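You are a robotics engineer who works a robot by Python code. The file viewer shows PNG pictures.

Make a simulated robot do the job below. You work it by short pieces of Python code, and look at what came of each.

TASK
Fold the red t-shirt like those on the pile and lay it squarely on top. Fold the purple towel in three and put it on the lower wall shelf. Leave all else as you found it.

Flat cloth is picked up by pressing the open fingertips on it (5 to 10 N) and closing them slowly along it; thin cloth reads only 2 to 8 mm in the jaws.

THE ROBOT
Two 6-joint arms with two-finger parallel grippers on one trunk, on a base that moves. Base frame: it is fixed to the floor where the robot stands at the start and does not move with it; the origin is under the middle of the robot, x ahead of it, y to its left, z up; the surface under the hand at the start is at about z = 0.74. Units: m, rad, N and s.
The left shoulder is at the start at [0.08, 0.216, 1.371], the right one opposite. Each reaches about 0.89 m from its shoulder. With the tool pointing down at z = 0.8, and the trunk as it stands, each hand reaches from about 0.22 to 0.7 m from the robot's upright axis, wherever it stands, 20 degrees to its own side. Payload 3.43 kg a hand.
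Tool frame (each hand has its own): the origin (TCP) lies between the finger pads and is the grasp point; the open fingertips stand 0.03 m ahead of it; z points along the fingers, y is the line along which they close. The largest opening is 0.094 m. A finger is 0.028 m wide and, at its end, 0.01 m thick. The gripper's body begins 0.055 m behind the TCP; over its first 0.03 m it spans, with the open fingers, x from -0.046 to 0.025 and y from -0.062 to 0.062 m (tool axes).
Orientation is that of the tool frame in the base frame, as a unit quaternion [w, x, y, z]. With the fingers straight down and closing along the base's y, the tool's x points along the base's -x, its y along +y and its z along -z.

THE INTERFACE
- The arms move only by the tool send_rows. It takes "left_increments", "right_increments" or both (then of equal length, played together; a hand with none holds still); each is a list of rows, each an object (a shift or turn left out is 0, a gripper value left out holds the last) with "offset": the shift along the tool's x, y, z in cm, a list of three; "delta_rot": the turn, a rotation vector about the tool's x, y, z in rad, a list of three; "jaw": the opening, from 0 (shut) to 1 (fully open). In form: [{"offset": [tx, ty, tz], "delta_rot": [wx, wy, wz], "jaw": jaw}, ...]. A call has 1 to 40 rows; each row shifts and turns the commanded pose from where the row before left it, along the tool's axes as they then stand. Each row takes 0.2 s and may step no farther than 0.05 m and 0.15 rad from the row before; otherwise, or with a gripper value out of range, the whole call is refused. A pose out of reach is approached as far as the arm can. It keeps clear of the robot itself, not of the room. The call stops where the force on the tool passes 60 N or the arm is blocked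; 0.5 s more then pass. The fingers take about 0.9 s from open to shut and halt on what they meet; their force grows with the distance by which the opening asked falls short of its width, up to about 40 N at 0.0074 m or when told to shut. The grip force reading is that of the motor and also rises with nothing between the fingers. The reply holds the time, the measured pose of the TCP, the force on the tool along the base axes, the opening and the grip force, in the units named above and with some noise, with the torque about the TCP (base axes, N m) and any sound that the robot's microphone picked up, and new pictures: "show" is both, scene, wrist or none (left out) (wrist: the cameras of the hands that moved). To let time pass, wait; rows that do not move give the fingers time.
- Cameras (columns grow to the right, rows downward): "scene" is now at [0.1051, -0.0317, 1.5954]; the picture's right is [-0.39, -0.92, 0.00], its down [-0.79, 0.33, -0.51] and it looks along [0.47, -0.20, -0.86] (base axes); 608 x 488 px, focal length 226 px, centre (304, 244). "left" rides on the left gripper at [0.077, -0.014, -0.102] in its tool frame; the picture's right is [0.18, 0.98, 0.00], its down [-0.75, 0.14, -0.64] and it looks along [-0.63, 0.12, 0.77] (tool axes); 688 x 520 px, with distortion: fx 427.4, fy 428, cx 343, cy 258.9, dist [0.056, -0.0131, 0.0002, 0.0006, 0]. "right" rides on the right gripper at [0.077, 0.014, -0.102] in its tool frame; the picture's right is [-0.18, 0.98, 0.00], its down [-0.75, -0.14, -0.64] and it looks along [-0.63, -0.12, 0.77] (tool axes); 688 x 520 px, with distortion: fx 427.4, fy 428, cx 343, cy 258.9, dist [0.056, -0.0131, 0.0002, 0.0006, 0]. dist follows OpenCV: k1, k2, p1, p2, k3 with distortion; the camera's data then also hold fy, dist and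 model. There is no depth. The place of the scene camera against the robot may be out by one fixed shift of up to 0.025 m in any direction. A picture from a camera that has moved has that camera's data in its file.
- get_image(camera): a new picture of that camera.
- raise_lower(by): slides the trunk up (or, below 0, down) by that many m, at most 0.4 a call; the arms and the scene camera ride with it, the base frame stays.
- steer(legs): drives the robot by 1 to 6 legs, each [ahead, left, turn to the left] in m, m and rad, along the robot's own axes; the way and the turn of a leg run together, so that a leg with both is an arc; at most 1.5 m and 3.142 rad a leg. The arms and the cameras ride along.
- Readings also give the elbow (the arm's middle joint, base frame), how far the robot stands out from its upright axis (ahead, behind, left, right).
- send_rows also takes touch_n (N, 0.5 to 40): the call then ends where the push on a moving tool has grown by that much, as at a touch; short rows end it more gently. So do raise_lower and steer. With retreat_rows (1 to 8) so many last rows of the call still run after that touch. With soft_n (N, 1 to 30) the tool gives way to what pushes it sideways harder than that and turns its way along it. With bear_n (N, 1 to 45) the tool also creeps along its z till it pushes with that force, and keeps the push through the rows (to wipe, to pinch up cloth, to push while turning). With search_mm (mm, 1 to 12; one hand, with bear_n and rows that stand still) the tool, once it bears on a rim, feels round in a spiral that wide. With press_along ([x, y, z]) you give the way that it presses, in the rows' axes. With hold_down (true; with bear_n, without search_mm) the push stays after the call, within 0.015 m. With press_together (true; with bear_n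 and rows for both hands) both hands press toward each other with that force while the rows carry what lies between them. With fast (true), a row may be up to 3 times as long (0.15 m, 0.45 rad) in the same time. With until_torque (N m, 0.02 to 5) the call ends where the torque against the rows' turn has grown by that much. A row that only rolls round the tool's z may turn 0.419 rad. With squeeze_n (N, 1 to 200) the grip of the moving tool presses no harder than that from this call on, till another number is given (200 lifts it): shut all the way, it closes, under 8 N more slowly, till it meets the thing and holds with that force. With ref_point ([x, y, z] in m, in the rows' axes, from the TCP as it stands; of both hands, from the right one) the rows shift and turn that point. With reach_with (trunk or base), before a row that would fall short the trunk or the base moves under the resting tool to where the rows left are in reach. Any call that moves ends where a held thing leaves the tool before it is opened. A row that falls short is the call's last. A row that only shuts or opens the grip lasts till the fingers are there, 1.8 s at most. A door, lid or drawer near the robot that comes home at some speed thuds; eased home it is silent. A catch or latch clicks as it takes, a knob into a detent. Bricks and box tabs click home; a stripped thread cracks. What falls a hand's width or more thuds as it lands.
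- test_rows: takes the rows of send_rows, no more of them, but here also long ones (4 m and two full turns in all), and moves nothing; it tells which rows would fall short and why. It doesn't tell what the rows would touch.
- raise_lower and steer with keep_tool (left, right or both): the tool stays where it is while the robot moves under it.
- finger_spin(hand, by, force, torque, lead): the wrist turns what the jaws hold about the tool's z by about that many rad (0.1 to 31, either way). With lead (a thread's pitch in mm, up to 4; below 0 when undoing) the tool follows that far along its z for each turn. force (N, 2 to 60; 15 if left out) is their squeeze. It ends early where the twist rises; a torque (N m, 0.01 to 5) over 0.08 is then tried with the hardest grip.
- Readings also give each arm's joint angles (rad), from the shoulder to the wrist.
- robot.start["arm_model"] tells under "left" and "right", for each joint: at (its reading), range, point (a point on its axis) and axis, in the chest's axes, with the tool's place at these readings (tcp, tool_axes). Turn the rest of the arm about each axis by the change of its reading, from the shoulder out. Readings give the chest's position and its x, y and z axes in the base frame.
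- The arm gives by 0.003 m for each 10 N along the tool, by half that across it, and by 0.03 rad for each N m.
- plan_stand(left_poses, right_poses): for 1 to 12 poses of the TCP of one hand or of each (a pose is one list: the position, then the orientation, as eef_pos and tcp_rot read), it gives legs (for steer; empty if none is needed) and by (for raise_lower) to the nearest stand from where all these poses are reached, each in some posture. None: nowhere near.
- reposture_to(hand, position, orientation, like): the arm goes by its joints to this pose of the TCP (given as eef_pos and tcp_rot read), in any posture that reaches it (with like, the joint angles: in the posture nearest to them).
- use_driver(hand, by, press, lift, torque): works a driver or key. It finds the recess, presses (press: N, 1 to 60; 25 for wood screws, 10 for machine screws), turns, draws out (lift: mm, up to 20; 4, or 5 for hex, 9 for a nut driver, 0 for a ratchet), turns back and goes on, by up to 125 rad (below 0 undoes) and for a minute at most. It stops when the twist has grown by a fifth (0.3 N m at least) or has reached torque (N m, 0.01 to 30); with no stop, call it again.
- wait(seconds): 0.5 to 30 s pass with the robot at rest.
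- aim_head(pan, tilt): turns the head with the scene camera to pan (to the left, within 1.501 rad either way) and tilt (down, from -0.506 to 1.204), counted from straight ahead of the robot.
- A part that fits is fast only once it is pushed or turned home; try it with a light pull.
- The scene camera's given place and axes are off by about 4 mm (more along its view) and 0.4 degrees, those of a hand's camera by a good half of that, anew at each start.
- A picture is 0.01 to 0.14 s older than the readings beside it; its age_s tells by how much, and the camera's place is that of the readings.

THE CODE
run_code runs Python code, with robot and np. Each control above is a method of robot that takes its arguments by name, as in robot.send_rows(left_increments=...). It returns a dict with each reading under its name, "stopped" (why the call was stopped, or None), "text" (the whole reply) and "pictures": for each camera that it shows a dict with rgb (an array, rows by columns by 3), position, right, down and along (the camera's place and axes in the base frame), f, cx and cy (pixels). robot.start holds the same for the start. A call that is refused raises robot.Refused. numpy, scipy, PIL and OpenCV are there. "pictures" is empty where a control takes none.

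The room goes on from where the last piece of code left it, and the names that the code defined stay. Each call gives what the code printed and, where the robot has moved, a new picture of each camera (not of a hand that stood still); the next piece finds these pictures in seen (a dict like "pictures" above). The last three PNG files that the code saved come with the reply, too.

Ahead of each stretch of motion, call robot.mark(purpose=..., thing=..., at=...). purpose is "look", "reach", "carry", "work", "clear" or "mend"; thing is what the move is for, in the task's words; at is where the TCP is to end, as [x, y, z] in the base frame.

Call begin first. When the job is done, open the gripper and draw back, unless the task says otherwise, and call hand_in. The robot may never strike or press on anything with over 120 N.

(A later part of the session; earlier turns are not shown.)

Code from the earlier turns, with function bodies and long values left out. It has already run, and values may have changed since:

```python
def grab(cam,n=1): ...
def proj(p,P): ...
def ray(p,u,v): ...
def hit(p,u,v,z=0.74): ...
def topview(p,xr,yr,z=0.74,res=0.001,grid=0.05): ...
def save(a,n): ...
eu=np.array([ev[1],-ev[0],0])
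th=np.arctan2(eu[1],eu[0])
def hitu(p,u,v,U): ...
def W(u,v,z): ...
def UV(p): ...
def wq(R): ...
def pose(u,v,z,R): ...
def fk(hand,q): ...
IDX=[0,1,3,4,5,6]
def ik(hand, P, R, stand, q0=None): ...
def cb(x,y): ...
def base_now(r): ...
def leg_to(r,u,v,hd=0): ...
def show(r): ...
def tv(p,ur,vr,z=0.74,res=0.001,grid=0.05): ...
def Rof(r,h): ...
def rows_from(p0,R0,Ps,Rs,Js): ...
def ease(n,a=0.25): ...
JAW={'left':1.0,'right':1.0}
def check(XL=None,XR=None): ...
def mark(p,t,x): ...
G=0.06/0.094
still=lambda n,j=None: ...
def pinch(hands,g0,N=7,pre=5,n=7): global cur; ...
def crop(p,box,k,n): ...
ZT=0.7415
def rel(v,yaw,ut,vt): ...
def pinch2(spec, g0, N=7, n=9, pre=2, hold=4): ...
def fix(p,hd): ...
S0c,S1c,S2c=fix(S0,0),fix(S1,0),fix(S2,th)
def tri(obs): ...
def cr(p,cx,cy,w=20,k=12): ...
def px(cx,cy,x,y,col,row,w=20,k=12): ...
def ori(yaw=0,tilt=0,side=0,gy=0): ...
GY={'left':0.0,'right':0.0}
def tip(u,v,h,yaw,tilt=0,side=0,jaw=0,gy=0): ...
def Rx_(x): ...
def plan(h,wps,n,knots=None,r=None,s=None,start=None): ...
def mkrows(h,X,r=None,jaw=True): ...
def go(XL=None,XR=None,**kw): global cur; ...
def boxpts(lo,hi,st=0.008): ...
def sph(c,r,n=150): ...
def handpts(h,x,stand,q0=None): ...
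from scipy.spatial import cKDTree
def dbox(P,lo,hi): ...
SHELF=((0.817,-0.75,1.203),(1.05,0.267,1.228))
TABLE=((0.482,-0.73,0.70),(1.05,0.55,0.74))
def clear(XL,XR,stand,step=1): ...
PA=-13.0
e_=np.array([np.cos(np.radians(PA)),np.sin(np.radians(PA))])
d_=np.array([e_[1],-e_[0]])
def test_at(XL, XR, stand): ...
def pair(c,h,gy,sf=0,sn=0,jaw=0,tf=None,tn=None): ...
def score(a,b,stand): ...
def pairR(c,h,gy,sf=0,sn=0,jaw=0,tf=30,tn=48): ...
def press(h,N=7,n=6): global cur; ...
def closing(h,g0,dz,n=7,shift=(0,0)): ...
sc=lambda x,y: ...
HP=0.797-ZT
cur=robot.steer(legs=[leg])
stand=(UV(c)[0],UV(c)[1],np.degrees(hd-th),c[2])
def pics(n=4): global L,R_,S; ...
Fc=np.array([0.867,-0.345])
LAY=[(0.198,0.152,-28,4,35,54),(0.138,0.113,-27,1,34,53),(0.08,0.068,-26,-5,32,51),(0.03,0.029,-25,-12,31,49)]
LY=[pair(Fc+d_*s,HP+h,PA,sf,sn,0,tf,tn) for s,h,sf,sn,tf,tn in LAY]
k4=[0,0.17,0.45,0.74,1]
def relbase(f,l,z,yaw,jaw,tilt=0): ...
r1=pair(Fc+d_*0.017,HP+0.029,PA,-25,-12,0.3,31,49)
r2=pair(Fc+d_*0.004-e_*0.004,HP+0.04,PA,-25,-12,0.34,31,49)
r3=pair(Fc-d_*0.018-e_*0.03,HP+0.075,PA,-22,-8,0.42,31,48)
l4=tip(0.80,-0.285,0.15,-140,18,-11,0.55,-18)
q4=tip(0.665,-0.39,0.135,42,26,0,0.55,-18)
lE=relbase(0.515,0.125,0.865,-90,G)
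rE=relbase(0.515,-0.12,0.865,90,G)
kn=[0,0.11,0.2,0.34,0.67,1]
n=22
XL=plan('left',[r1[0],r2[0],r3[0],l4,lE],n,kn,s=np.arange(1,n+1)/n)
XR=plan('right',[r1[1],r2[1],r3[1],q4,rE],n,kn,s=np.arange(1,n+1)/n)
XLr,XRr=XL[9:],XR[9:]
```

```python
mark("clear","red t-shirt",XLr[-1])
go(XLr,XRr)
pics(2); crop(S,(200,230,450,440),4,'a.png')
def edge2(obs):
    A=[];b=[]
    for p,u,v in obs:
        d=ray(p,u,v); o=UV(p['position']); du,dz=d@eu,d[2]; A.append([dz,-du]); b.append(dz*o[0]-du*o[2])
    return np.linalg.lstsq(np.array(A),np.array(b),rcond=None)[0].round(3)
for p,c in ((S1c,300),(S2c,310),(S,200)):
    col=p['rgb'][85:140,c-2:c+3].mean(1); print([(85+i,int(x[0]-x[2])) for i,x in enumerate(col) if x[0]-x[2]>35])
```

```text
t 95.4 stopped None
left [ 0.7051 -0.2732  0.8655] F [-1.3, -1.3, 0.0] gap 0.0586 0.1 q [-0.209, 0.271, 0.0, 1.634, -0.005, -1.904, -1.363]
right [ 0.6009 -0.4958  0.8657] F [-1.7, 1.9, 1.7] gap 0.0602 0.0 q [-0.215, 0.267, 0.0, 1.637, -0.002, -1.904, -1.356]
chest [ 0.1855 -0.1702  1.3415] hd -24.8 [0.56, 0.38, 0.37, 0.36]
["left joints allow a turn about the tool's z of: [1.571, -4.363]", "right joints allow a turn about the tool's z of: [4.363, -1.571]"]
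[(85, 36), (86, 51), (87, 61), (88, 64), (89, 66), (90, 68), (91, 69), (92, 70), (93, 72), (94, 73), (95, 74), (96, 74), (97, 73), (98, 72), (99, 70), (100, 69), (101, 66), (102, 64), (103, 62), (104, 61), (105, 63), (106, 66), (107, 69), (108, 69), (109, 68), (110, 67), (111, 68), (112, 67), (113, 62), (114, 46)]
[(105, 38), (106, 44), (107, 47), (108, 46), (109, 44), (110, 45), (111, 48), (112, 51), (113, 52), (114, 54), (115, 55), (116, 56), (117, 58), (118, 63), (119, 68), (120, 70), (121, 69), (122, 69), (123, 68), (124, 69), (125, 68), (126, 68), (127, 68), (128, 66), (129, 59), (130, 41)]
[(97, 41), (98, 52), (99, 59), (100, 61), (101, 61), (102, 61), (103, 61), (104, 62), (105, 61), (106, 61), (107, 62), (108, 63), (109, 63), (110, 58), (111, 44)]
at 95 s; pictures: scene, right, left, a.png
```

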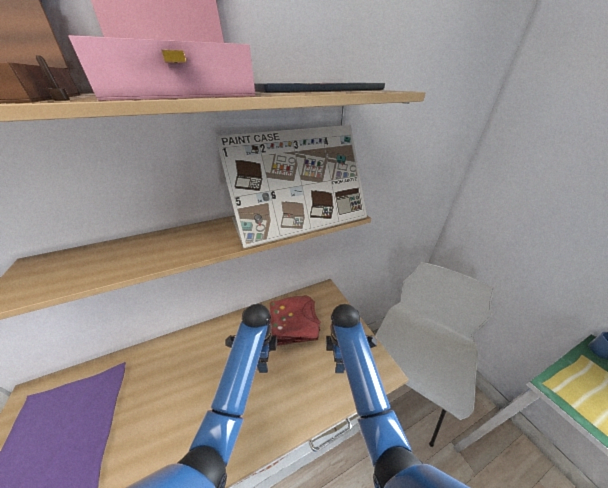

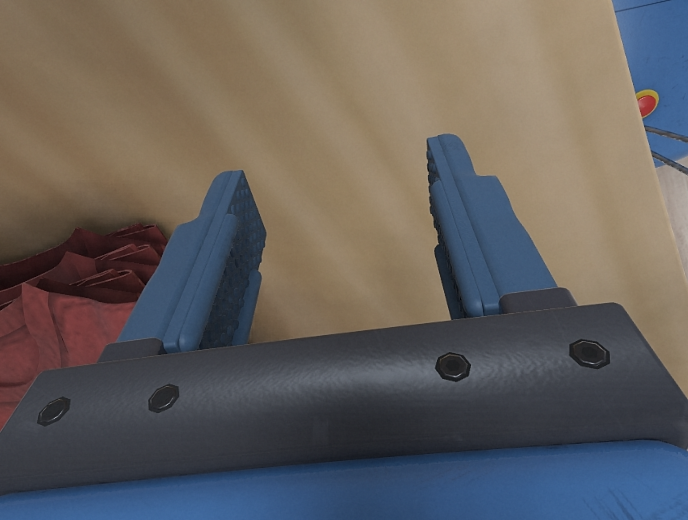

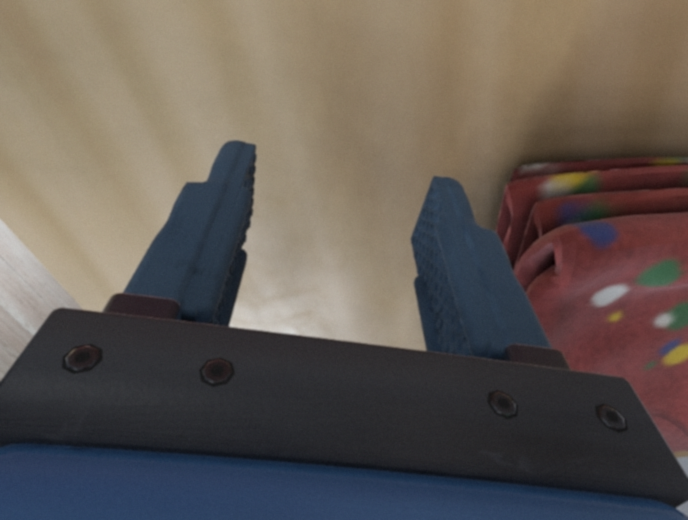

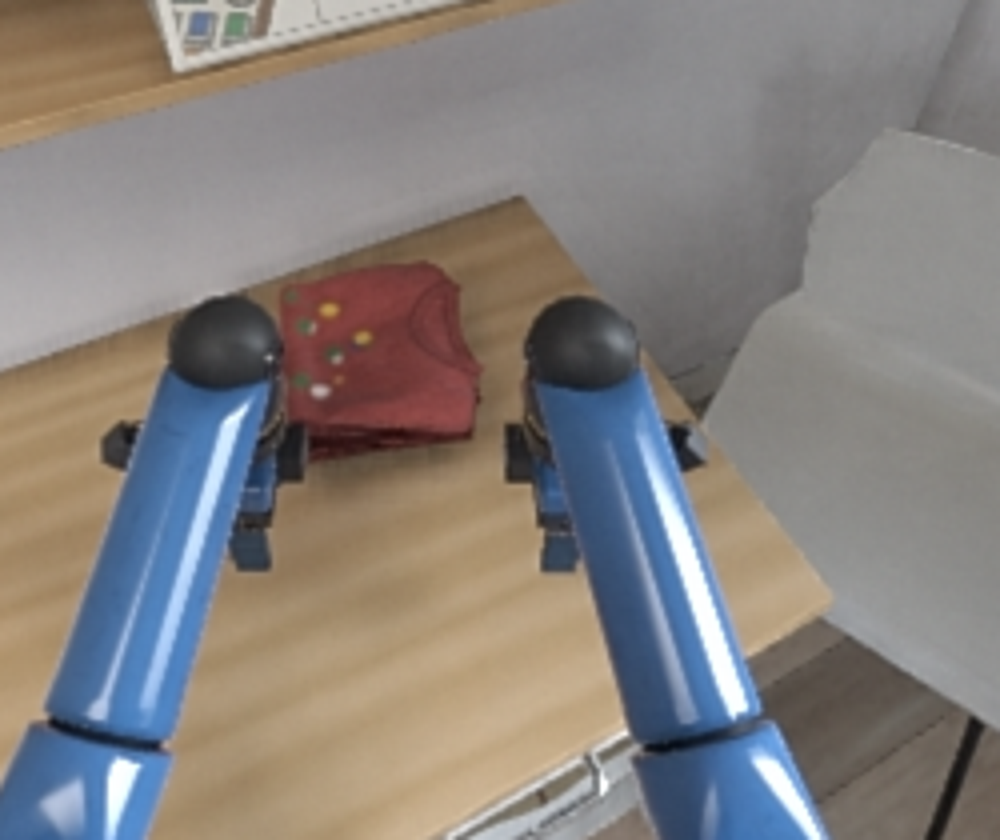

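```python
print('upper shelf front bottom',edge2([(S1c,300,114.3),(S2c,310,130.2),(S,200,111.3)]))
print(tri([(S1c,176.5,111),(S,424,101)]) if False else '')
UPPER=((0.68,-0.9,1.545),(1.05,0.45,1.6))
def rep(a,b,st):
    ql=np.array([-0.2,0.3,0,1.5,0,-1.5,0.2+np.radians(a[3])]); qr=np.array([-0.2,0.3,0,1.5,0,-1.5,0.2-np.radians(b[3])])
    A,ql,el,na=handpts('left',a,st,ql); B,qr,er,nb=handpts('right',b,st,qr); AB=np.vstack([A[na:],B[nb:]])
    print(np.round(a[:3],2),'hh %.3f low %.3f up %.3f tab %.3f err %.3f %.3f'%(cKDTree(A).query(B)[0].min(),dbox(AB,*SHELF),dbox(AB,*UPPER),dbox(AB,*TABLE),el,er),ql[IDX].round(2),qr[IDX].round(2))
for st in [(0.15,0.29,0,1.3415)]:
    for u,h,t in [(0.68,0,0),(0.725,0.135,0),(0.58,0.02,40),(0.715,0,0),(0.575,0.13,11),(0.685,0.02,-24)]:
        rep(tip(u,0.48,h,-90,t),tip(u,0.235,h,90,t),st)
    for u,v,z,t,cz in [(0.64,0.355,0.75,45,1.3415),(0.70,0.3,0.95,45,1.3415),(0.70,0.3,1.11,45,1.50),(0.70,0.2,1.29,48,1.50),(0.92,0.1,1.28,48,1.50),(0.92,0.1,1.24,45,1.50),(0.92,0.1,1.24,45,1.45)]:
        rep(tip(u,v+0.085,z-ZT,0,t),tip(u,v-0.085,z-ZT,0,t),st[:3]+(cz,))
```

```text
upper shelf front bottom [0.732 1.569]

[0.68 0.48 0.77] hh 0.153 low 0.225 up 0.529 tab 0.087 err 0.000 0.000 [-0.06  0.27  1.34 -0.   -1.61 -1.51] [-0.34  0.35  1.21  0.   -1.57 -1.23]
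[0.72 0.48 0.91] hh 0.153 low 0.090 up 0.394 tab 0.222 err 0.000 0.000 [-0.05  0.44  1.51 -0.   -1.95 -1.52] [-0.31  0.51  1.4   0.   -1.9  -1.26]
[0.56 0.48 0.78] hh 0.153 low 0.410 up 0.614 tab 0.047 err 0.000 0.000 [-0.13 -0.42  1.94 -0.11 -0.83 -1.4 ] [-0.68 -0.27  1.83 -0.49 -1.04 -0.75]
[0.72 0.48 0.77] hh 0.153 low 0.209 up 0.524 tab 0.087 err 0.000 0.000 [-0.05  0.38  1.17 -0.   -1.55 -1.52] [-0.32  0.47  1.03  0.   -1.5  -1.25]
[0.57 0.48 0.9 ] hh 0.153 low 0.265 up 0.428 tab 0.203 err 0.000 0.000 [-0.09 -0.08  2.17 -0.02 -1.9  -1.49] [-0.49  0.02  2.06 -0.1  -1.91 -1.12]
[0.7  0.48 0.79] hh 0.153 low 0.190 up 0.413 tab 0.074 err 0.000 0.000 [-0.05  0.64  0.73  0.02 -1.8  -1.52] [-0.28  0.8   0.43  0.11 -1.63 -1.3 ]
[0.62 0.44 0.77] hh 0.046 low 0.407 up 0.622 tab 0.021 err 0.000 0.000 [-0.26 -0.27  1.75 -0.28 -0.73  0.4 ] [-0.68 -0.1   1.6  -0.59 -0.92  0.9 ]
[0.68 0.38 0.97] hh 0.046 low 0.216 up 0.413 tab 0.220 err 0.000 0.000 [-0.38  0.    2.13 -0.27 -1.39  0.32] [-0.43  0.02  2.1  -0.31 -1.4   0.37]
[0.68 0.38 1.13] hh 0.046 low 0.145 up 0.266 tab 0.380 err 0.000 0.000 [-0.38  0.01  2.13 -0.27 -1.39  0.32] [-0.43  0.03  2.11 -0.31 -1.4   0.37]
[0.68 0.29 1.31] hh 0.046 low 0.213 up 0.138 tab 0.390 err 0.000 0.000 [-0.64  0.43  2.21 -0.49 -1.88  0.3 ] [-0.14  0.31  2.45 -0.11 -1.92  0.05]
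[0.9  0.18 1.3 ] hh 0.046 low 0.072 up 0.068 tab 0.457 err 0.000 0.000 [-0.56  0.93  1.16 -0.41 -1.35  0.49] [ 0.11  0.7   1.62  0.09 -1.49 -0.08]
[0.9  0.18 1.26] hh 0.046 low 0.047 up 0.099 tab 0.450 err 0.000 0.000 [-0.55  0.92  1.08 -0.39 -1.31  0.51] [ 0.11  0.67  1.56  0.08 -1.45 -0.09]
[0.9  0.18 1.26] hh 0.046 low 0.047 up 0.099 tab 0.421 err 0.000 0.000 [-0.55  0.98  1.12 -0.38 -1.4   0.48] [ 0.11  0.75  1.59  0.08 -1.56 -0.08]
at 95 s; pictures: none, as the robot has not moved
```

```python
leg=leg_to(cur,0.15,0.295,0); print(leg)
mark("reach","purple towel",[0.665,0.42,0.865])
cur=robot.steer(legs=[leg]); show(cur)
c,hd=base_now(cur); stand=(UV(c)[0],UV(c)[1],np.degrees(hd-th),c[2])
for h in GY: GY[h]=float(stand[2])
pics(3)
save(tv(S,(0.45,1.05),(-0.6,0.6),0.743),'a.png')
save(np.hstack([tv(L,(0.45,1.05),(0.1,0.6),0.743),tv(R_,(0.45,1.05),(0.1,0.6),0.743)]),'b.png')
```

```text
[-0.13567468418320006, 0.45023438789045583, 0.4329000834805877]
t 98.8 stopped None
left [0.6628 0.4206 0.8653] F [-0.2, -1.2, -0.5] gap 0.0586 0.0 q [-0.208, 0.269, 0.0, 1.635, -0.003, -1.902, -1.367]
right [0.6633 0.1748 0.8656] F [-1.6, -0.8, 1.3] gap 0.0602 0.0 q [-0.213, 0.269, 0.0, 1.635, 0.0, -1.904, -1.354]
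chest [0.1489 0.2939 1.3415] hd 0.22 [0.56, 0.4, 0.37, 0.37]
at 99 s; pictures: scene, right, left, a.png, b.png
```

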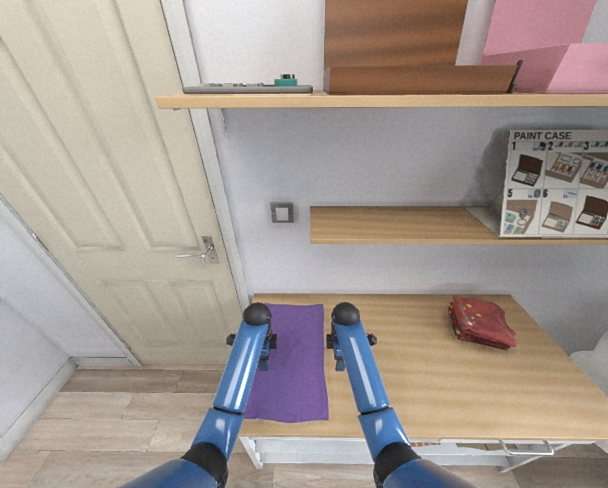

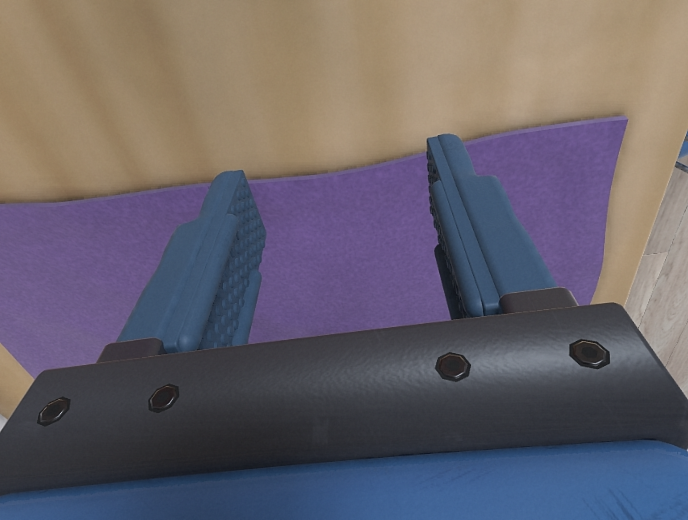

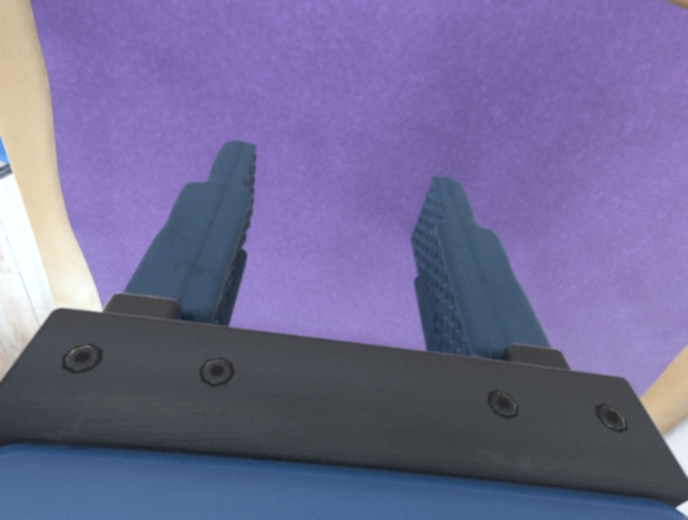

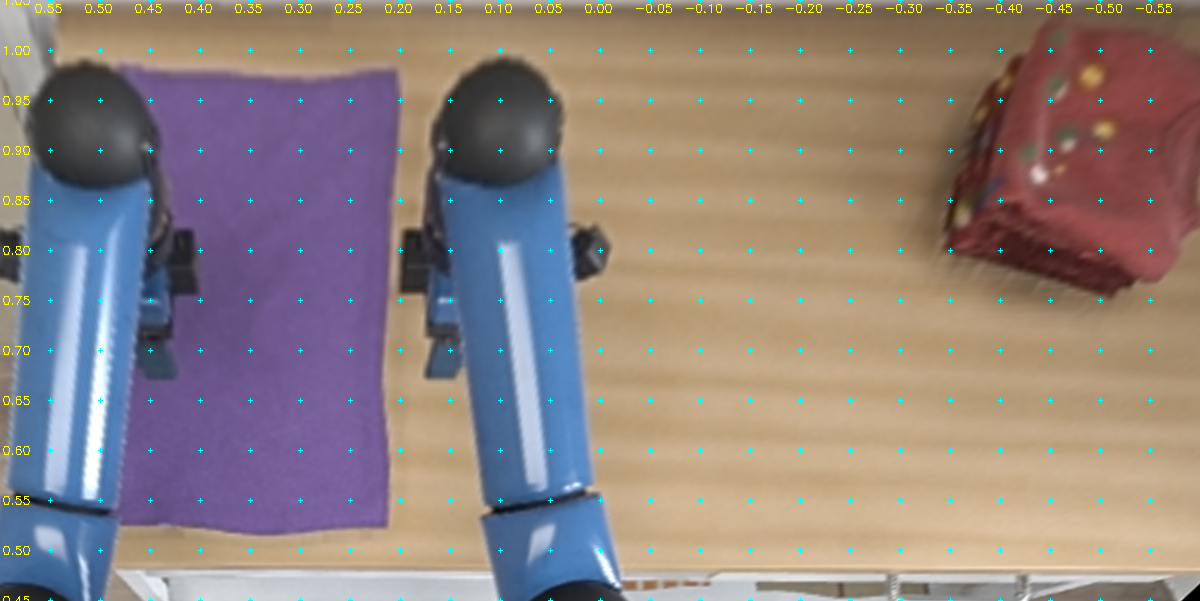

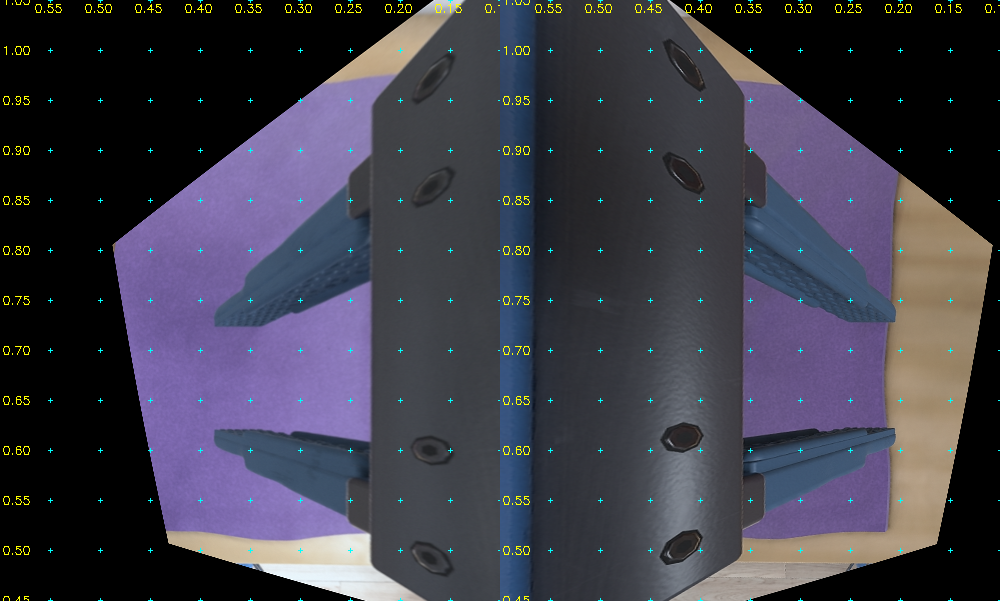

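```python
a=[0.671,0.477,0.779,-90,0,0,G,0]; b=[0.671,0.237,0.779,90,0,0,G,0]
XL=plan('left',[[0.669,0.467,0.815,-90,0,0,G,0],a],7); XR=plan('right',[[0.669,0.226,0.815,90,0,0,G,0],b],7)
mark("reach","purple towel",b)
go(XL,XR)
def pinch3(g0,shl=(0,0),shr=(0,0),N=7,n=7,hold=5):
    global cur
    kw={}
    for h,sh in (('left',shl),('right',shr)):
        Ri=Rof(cur,h).inv(); rows=still(hold)
        for j in np.linspace(g0,0.17,n+1)[1:]:
            rows.append({'offset':[float(x) for x in Ri.apply(W(sh[0]/n,sh[1]/n,-0.00003)*100)],'jaw':float(j)})
        kw[h+'_increments']=rows+[{'jaw':0.0},{'offset':[0,0,0]}]
    cur=robot.send_rows(bear_n=N,**kw); JAW.update(left=0.0,right=0.0); show(cur)
mark("work","purple towel",[0.671,0.237,0.772])
pinch3(G,hold=6)
pics(2); save(tv(S,(0.45,1.05),(0.0,0.65),0.743),'a.png')
```

```text
t 100.7 stopped None
left [0.6706 0.4784 0.7792] F [-0.9, -1.1, 0.8] gap 0.0586 0.2 q [-0.079, 0.248, 0.0, 1.391, -0.003, -1.639, -1.496]
right [0.6704 0.2377 0.7791] F [-1.6, -1.1, 4.4] gap 0.0602 0.1 q [-0.34, 0.323, 0.0, 1.285, 0.0, -1.607, -1.227]
chest [0.1483 0.2951 1.3415] hd 0.22 [0.57, 0.4, 0.37, 0.37]
["left joints allow a turn about the tool's z of: [1.396, -4.363]", "right joints allow a turn about the tool's z of: [4.189, -1.745]"]
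t 111.5 stopped None
left [0.6711 0.4777 0.7737] F [-1.0, 0.3, 7.7] gap 0.0081 36.9 q [-0.08, 0.251, 0.0, 1.367, -0.002, -1.616, -1.492]
right [0.67   0.2378 0.778 ] F [-0.3, -1.0, 7.3] gap 0.0068 9.8 q [-0.34, 0.323, 0.0, 1.279, -0.002, -1.599, -1.227]
chest [0.1468 0.2949 1.3415] hd 0.22 [0.57, 0.4, 0.37, 0.37]
["left joints allow a turn about the tool's z of: [1.396, -4.363]", "right joints allow a turn about the tool's z of: [4.189, -1.745]"]
at 112 s; pictures: scene, right, left, a.png
```

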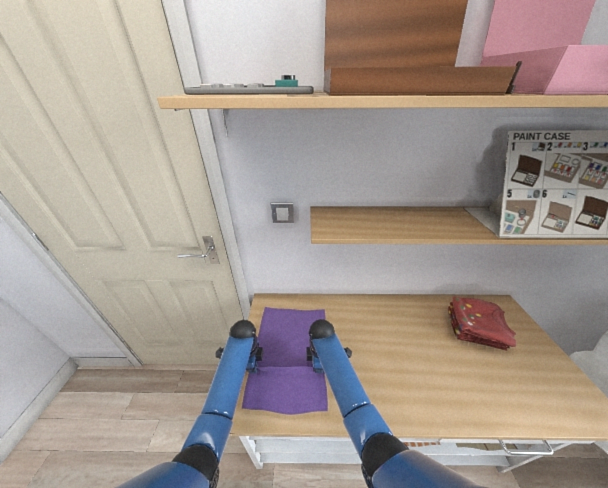

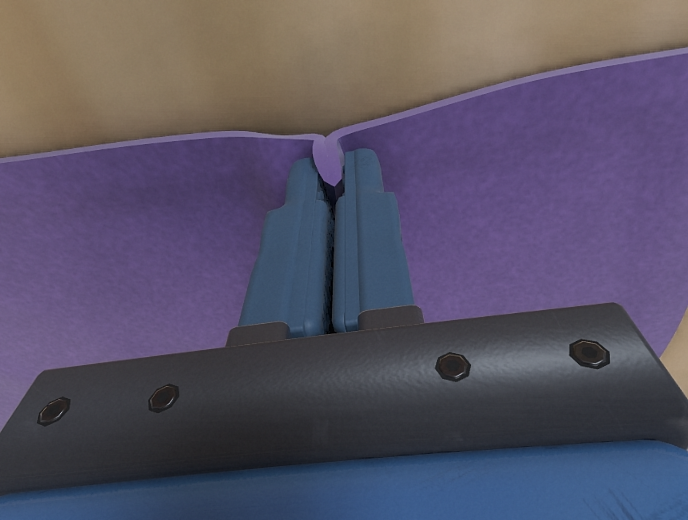

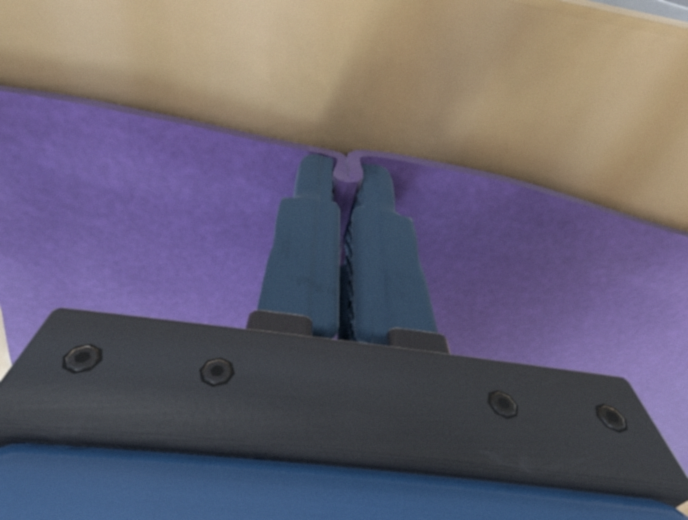

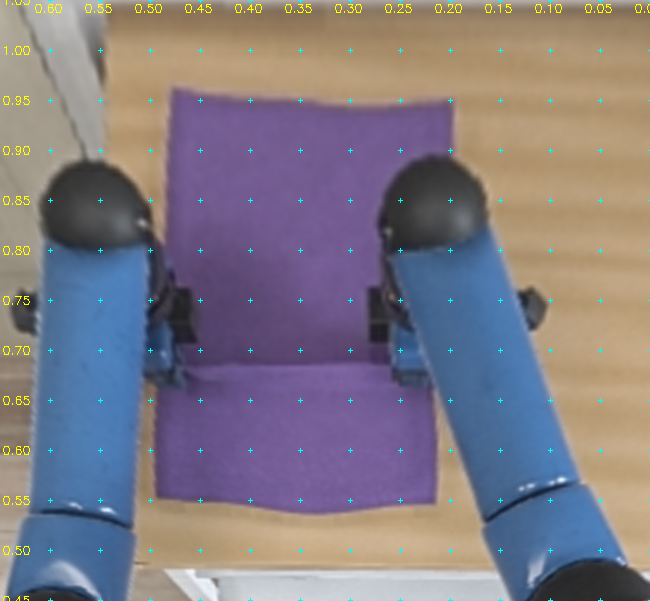

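```python
XL=plan('left',[tip(0.68,0.4777,0.05,-90),tip(0.73,0.4777,0.14,-90)],9)
XR=plan('right',[tip(0.68,0.2378,0.053,90),tip(0.73,0.2378,0.143,90)],9)
check(XL,XR)
mark("work","purple towel",XR[-1])
go(XL,XR)
pics(2); crop(S,(190,270,400,450),5,'a.png')
```

```text
left_increments 9 max step 2.11 0.006
right_increments 9 max step 2.09 0.006
every row is in reach
t 113.8 stopped None
left [0.7294 0.4782 0.9077] F [-1.5, -0.8, 0.5] gap 0.0075 34.4 q [-0.07, 0.459, 0.0, 1.482, -0.002, -1.941, -1.503]
right [0.7311 0.2381 0.9112] F [-0.9, -0.4, 0.7] gap 0.006 6.5 q [-0.3, 0.529, 0.0, 1.377, 0.002, -1.908, -1.265]
chest [0.1485 0.2953 1.3415] hd 0.22 [0.63, 0.4, 0.37, 0.37]
["left joints allow a turn about the tool's z of: [1.396, -4.363]", "right joints allow a turn about the tool's z of: [4.189, -1.745]"]
at 115 s; pictures: scene, right, left, a.png
```

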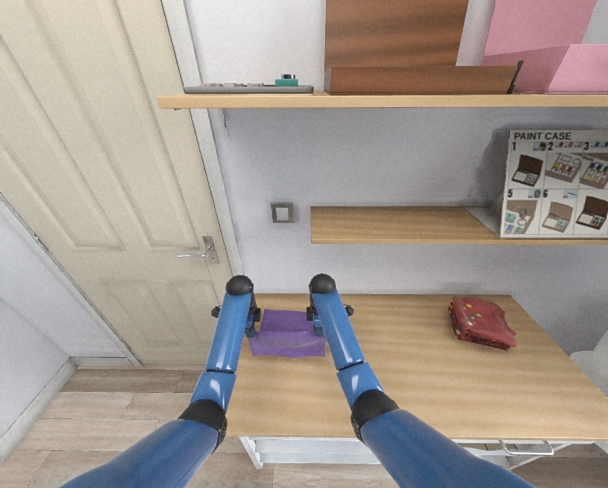

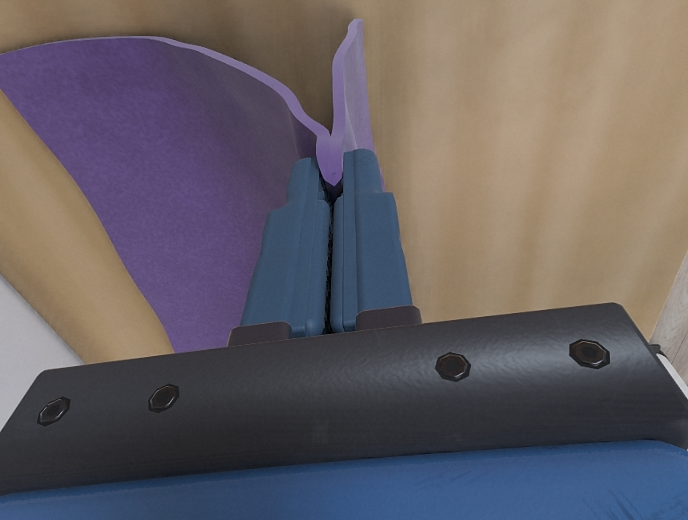

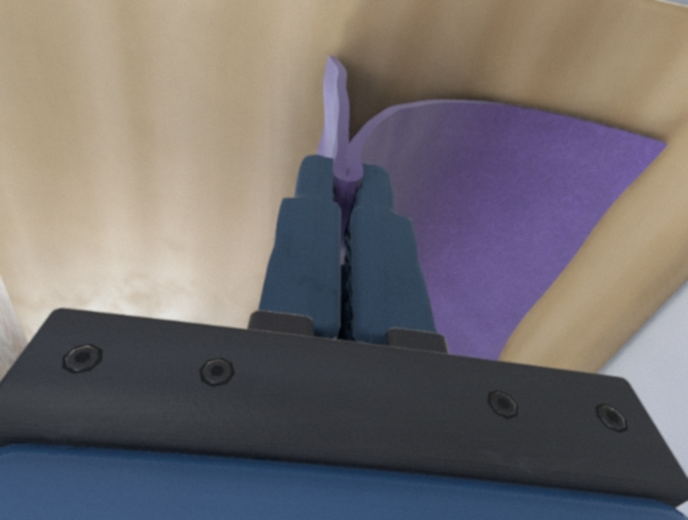

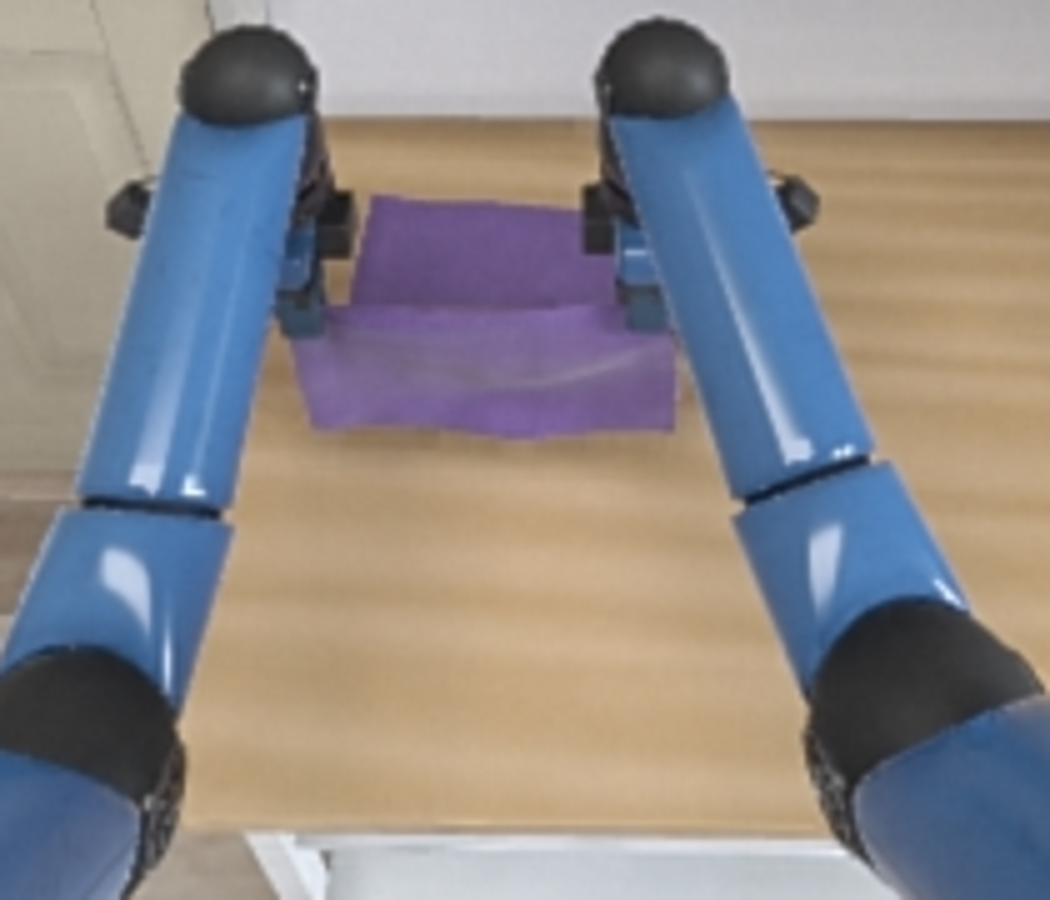

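```python
path=[(0.706,0.123,6),(0.665,0.083,18),(0.62,0.044,31),(0.582,0.023,40)]
XL=plan('left',[tip(u,0.4777,h,-90,t) for u,h,t in path],15)
XR=plan('right',[tip(u,0.2378,h+0.002,90,t) for u,h,t in path],15)
check(XL,XR)
mark("work","purple towel",XR[-1])
go(XL,XR)
pics(2); save(tv(S,(0.45,1.05),(0.0,0.65),0.745),'a.png')
```

```text
left_increments 15 max step 1.71 0.059
right_increments 15 max step 1.73 0.059
every row is in reach
t 118.3 stopped None
left [0.5626 0.4773 0.7882] F [-1.5, -1.6, -0.2] gap 0.0051 24.4 q [-0.162, -0.407, 0.0, 1.943, -0.129, -0.85, -1.363]
right [0.5628 0.2372 0.7903] F [0.1, 4.1, 1.6] gap 0.0059 6.4 q [-0.658, -0.271, 0.0, 1.848, -0.471, -1.051, -0.782]
chest [0.1483 0.2952 1.3415] hd 0.21 [0.44, 0.4, 0.37, 0.37]
["left joints allow a turn about the tool's z of: [1.571, -4.363]", "right joints allow a turn about the tool's z of: [3.665, -2.094]"]
at 118 s; pictures: scene, right, left, a.png
```

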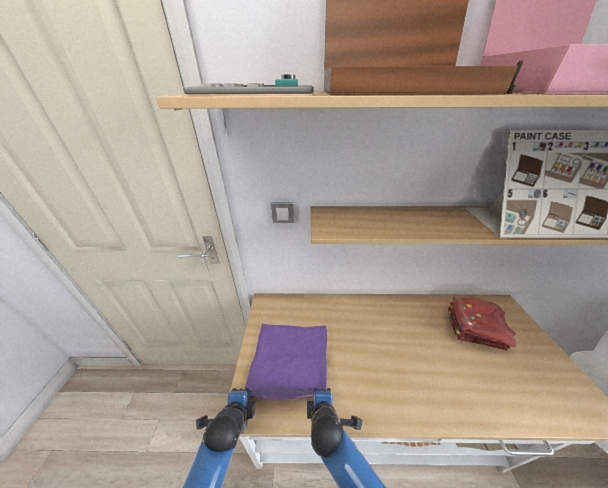

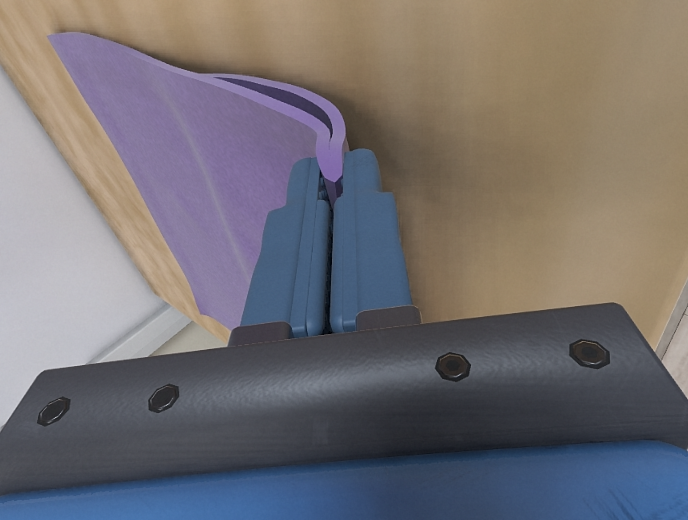

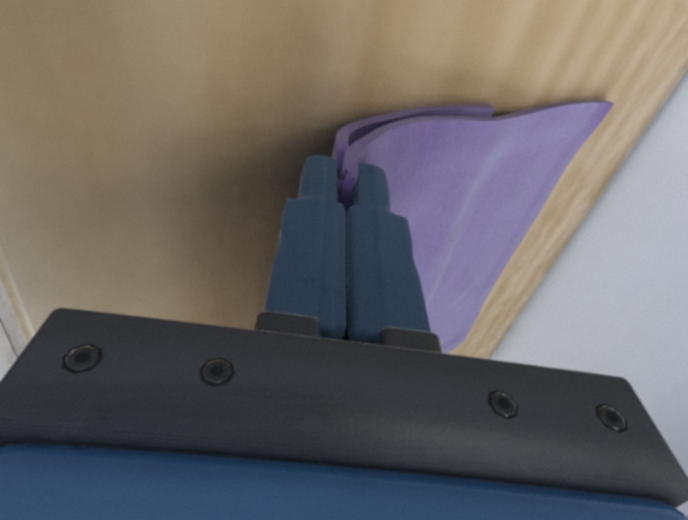

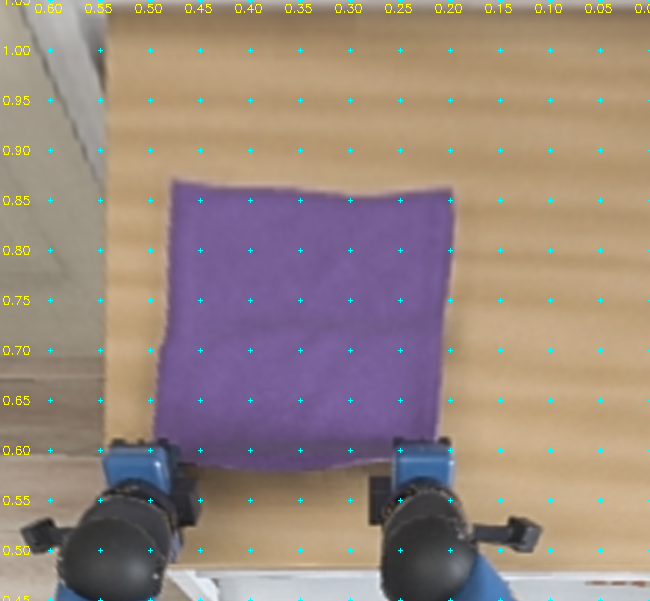

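```python
pics(4)
print('A end',UV(hit(L,493,107,0.744)).round(3),UV(hit(R_,200,76,0.744)).round(3),'far',UV(hit(L,612,101,0.744)).round(3),UV(hit(R_,49,36,0.744)).round(3))
crop(L,(270,80,450,240),6,'a.png'); crop(R_,(240,70,420,230),6,'b.png')
```

```text
A end [0.701 0.485 0.744] [0.686 0.213 0.744] far [0.873 0.471 0.744] [0.853 0.198 0.744]
at 118 s; pictures: a.png, b.png
```

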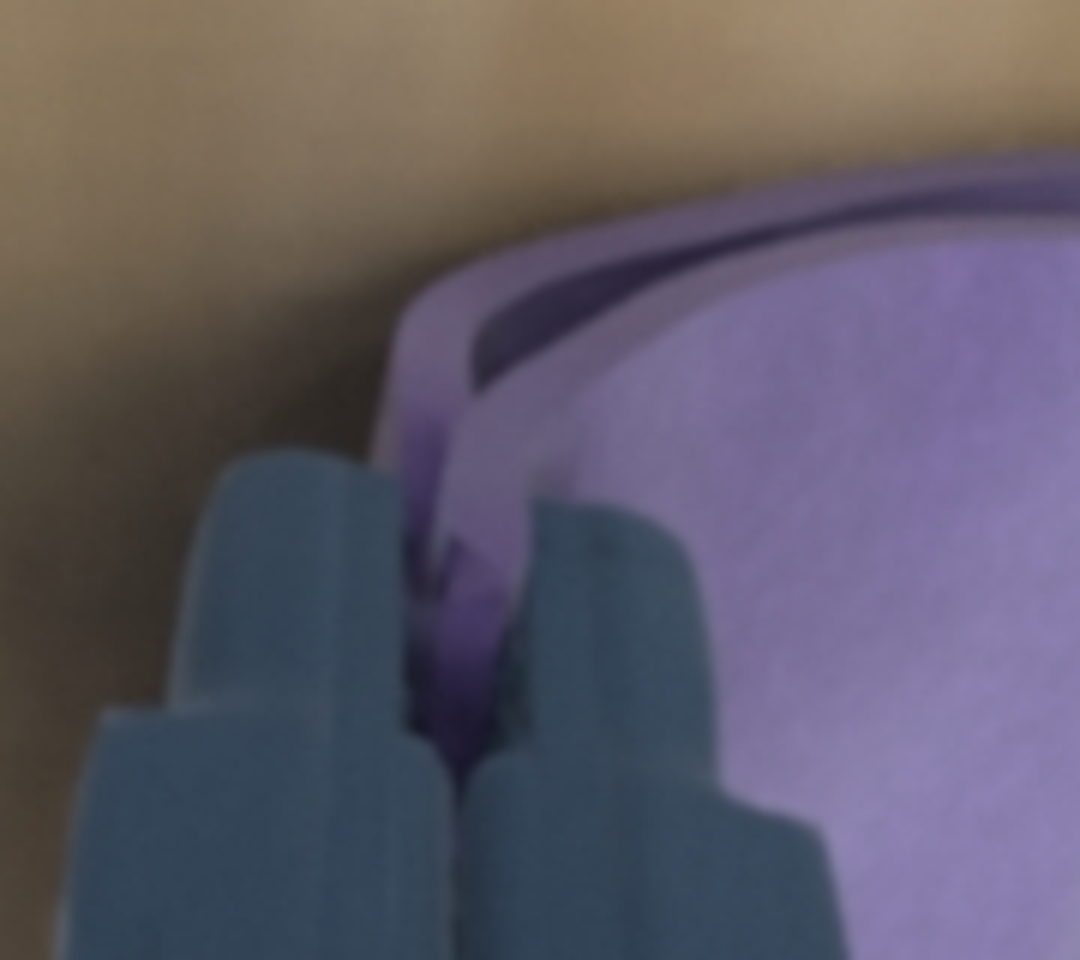

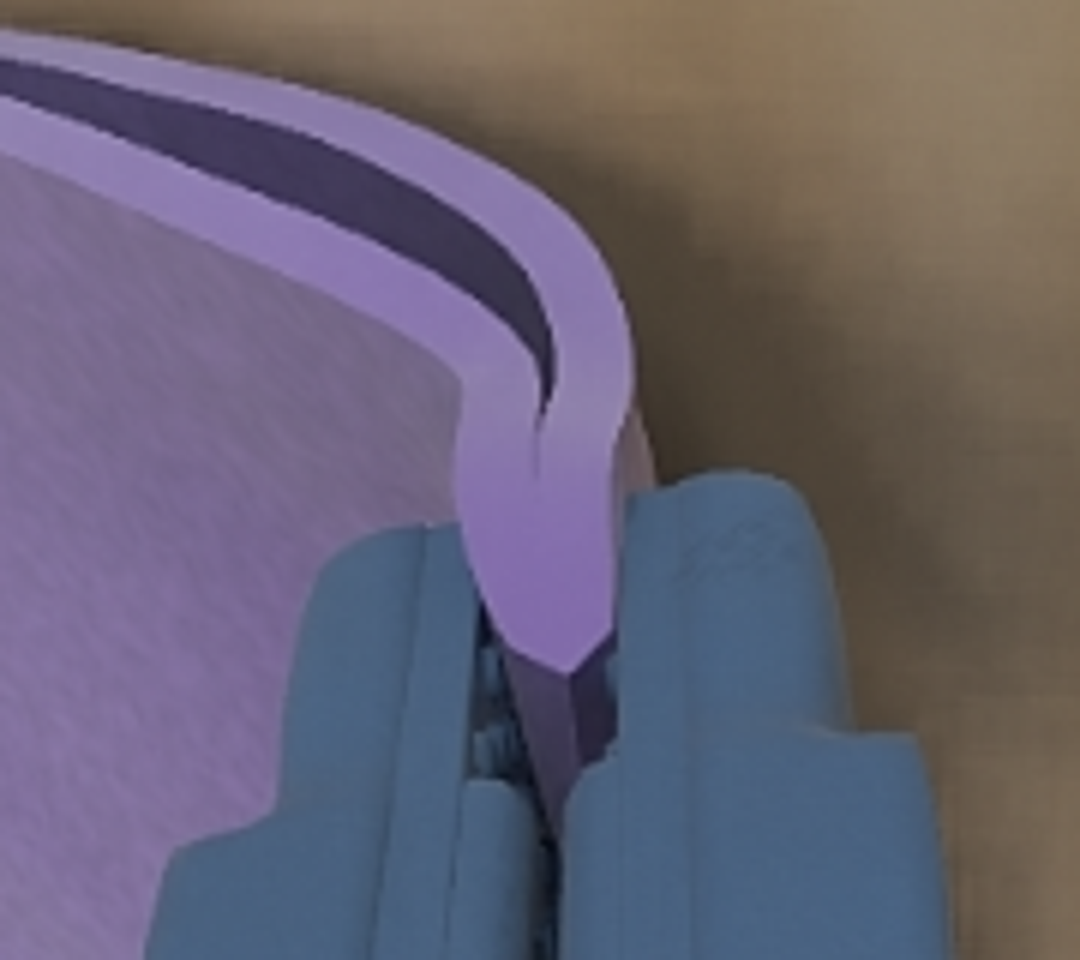

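```python
def rel(v,yaw,ut,vt):
    return [tip(0.579,v,0.024,yaw,40,0,0.3),tip(0.570,v,0.033,yaw,40,0,0.32),tip(0.553,v,0.058,yaw,36,0,0.4),tip(0.62,(v+vt)/2,0.088,yaw,18,0,0.52),tip(ut,vt,0.035,yaw,0,0,G3)]
G3=0.056/0.094
kn=[0,0.12,0.25,0.42,0.68,1]
XL=plan('left',rel(0.4775,-90,0.726,0.46),16,kn,s=np.arange(1,17)/16)
XR=plan('right',rel(0.2375,90,0.716,0.231),16,kn,s=np.arange(1,17)/16)
check(XL,XR)
mark("clear","purple towel",XR[-1])
go(XL,XR)
pics(); save(tv(S,(0.45,1.05),(0.0,0.65),0.745),'a.png')
save(np.hstack([tv(L,(0.52,0.92),(0.28,0.55),0.745,0.0005,0.02),tv(R_,(0.52,0.92),(0.15,0.42),0.745,0.0005,0.02)]),'b.png')
```

```text
left_increments 16 max step 3.05 0.088
right_increments 16 max step 2.83 0.088
every row is in reach
t 122.5 stopped None
left [0.7267 0.4606 0.806 ] F [1.1, -0.3, 1.5] gap 0.0542 0.0 q [-0.106, 0.419, 0.0, 1.223, -0.003, -1.639, -1.471]
right [0.7159 0.2311 0.807 ] F [-0.6, -1.1, 2.4] gap 0.0568 0.0 q [-0.297, 0.447, 0.0, 1.182, 0.002, -1.628, -1.271]
chest [0.1488 0.2952 1.3415] hd 0.22 [0.63, 0.4, 0.37, 0.37]
["left joints allow a turn about the tool's z of: [1.396, -4.363]", "right joints allow a turn about the tool's z of: [4.189, -1.745]"]
at 123 s; pictures: scene, right, left, a.png, b.png
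```

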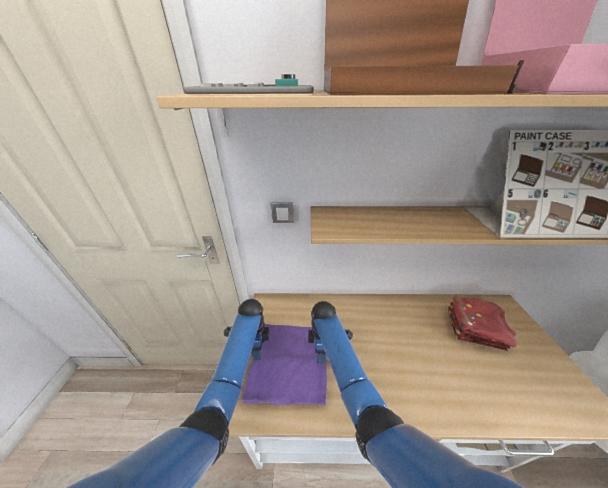

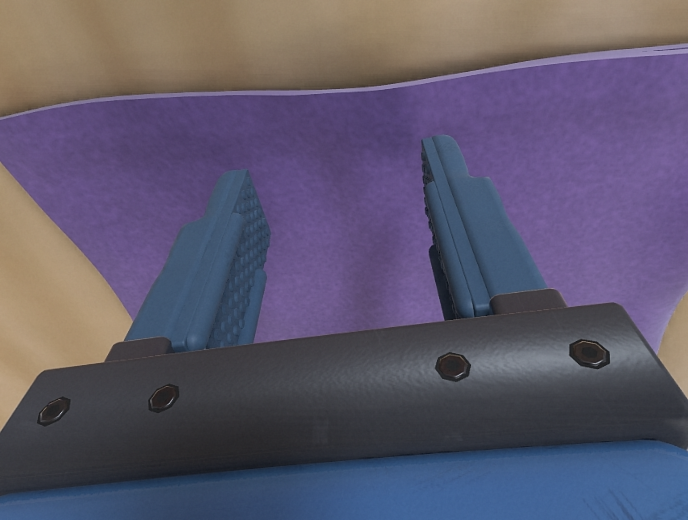

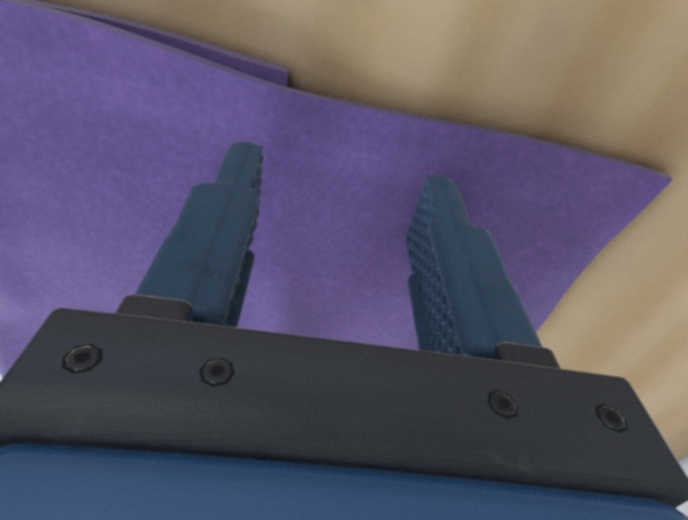

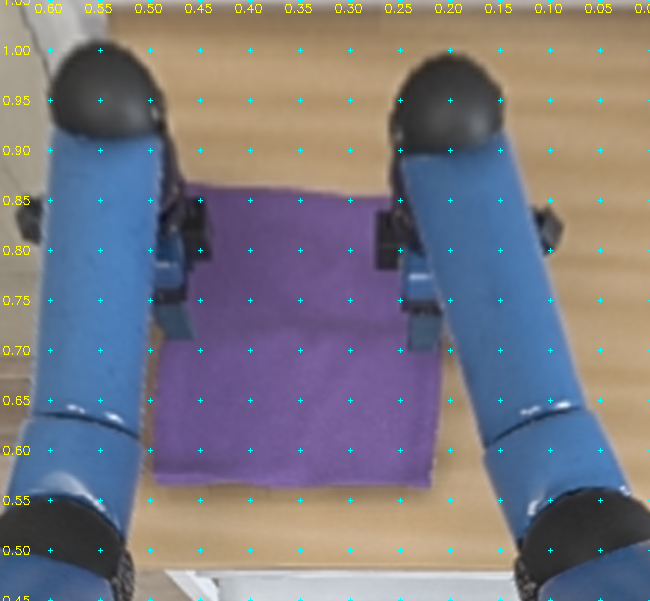

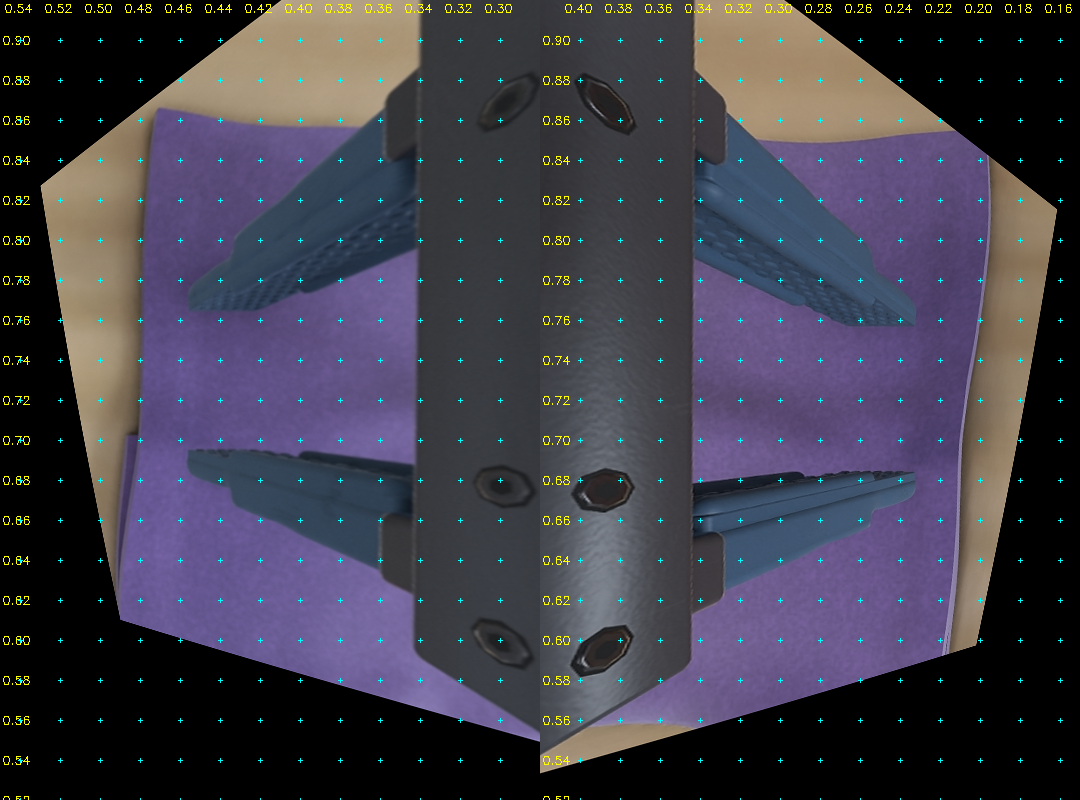

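```python
g=0.054
def npose(un,v,yaw,gap,tilt,hn):
    # near fingertip (inner edge) at un, height hn; the jaws' middle lies gap/2 farther along the closing line
    t=np.radians(tilt); return tip(un+gap/2*np.cos(t),v,hn+gap/2*np.sin(t),yaw,tilt,0,gap/0.094)
SP={'left':(0.698,0.461,-90),'right':(0.696,0.230,90)}
XL=plan('left',[npose(*SP['left'],g,-4,0.0115)],4); XR=plan('right',[npose(*SP['right'],g,-4,0.0115)],4)
mark("reach","purple towel",XR[-1])
go(XL,XR)
cur=robot.send_rows(left_increments=still(6),right_increments=still(6),bear_n=9); show(cur)
pics(1)
```

```text
t 123.8 stopped None
left [0.7263 0.4607 0.7819] F [1.7, -1.2, 0.3] gap 0.0542 0.0 q [-0.099, 0.478, 0.0, 1.051, 0.012, -1.597, -1.47]
right [0.7251 0.2302 0.7809] F [-1.1, -1.7, 5.8] gap 0.0538 0.0 q [-0.283, 0.541, 0.0, 0.944, 0.021, -1.55, -1.286]
chest [0.1484 0.2952 1.3415] hd 0.22 [0.64, 0.4, 0.37, 0.37]
["left joints allow a turn about the tool's z of: [1.396, -4.363]", "right joints allow a turn about the tool's z of: [4.189, -1.571]"]
t 125.2 stopped None
left [0.7261 0.4606 0.7753] F [0.6, -1.0, 9.5] gap 0.0542 0.1 q [-0.099, 0.482, 0.0, 1.023, 0.01, -1.567, -1.47]
right [0.7243 0.2301 0.7769] F [0.3, -0.9, 6.8] gap 0.0538 0.1 q [-0.283, 0.543, 0.0, 0.925, 0.021, -1.531, -1.286]
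chest [0.147  0.295  1.3416] hd 0.22 [0.64, 0.4, 0.37, 0.37]
["left joints allow a turn about the tool's z of: [1.396, -4.363]", "right joints allow a turn about the tool's z of: [4.189, -1.571]"]
at 125 s; pictures: scene, right, left
```

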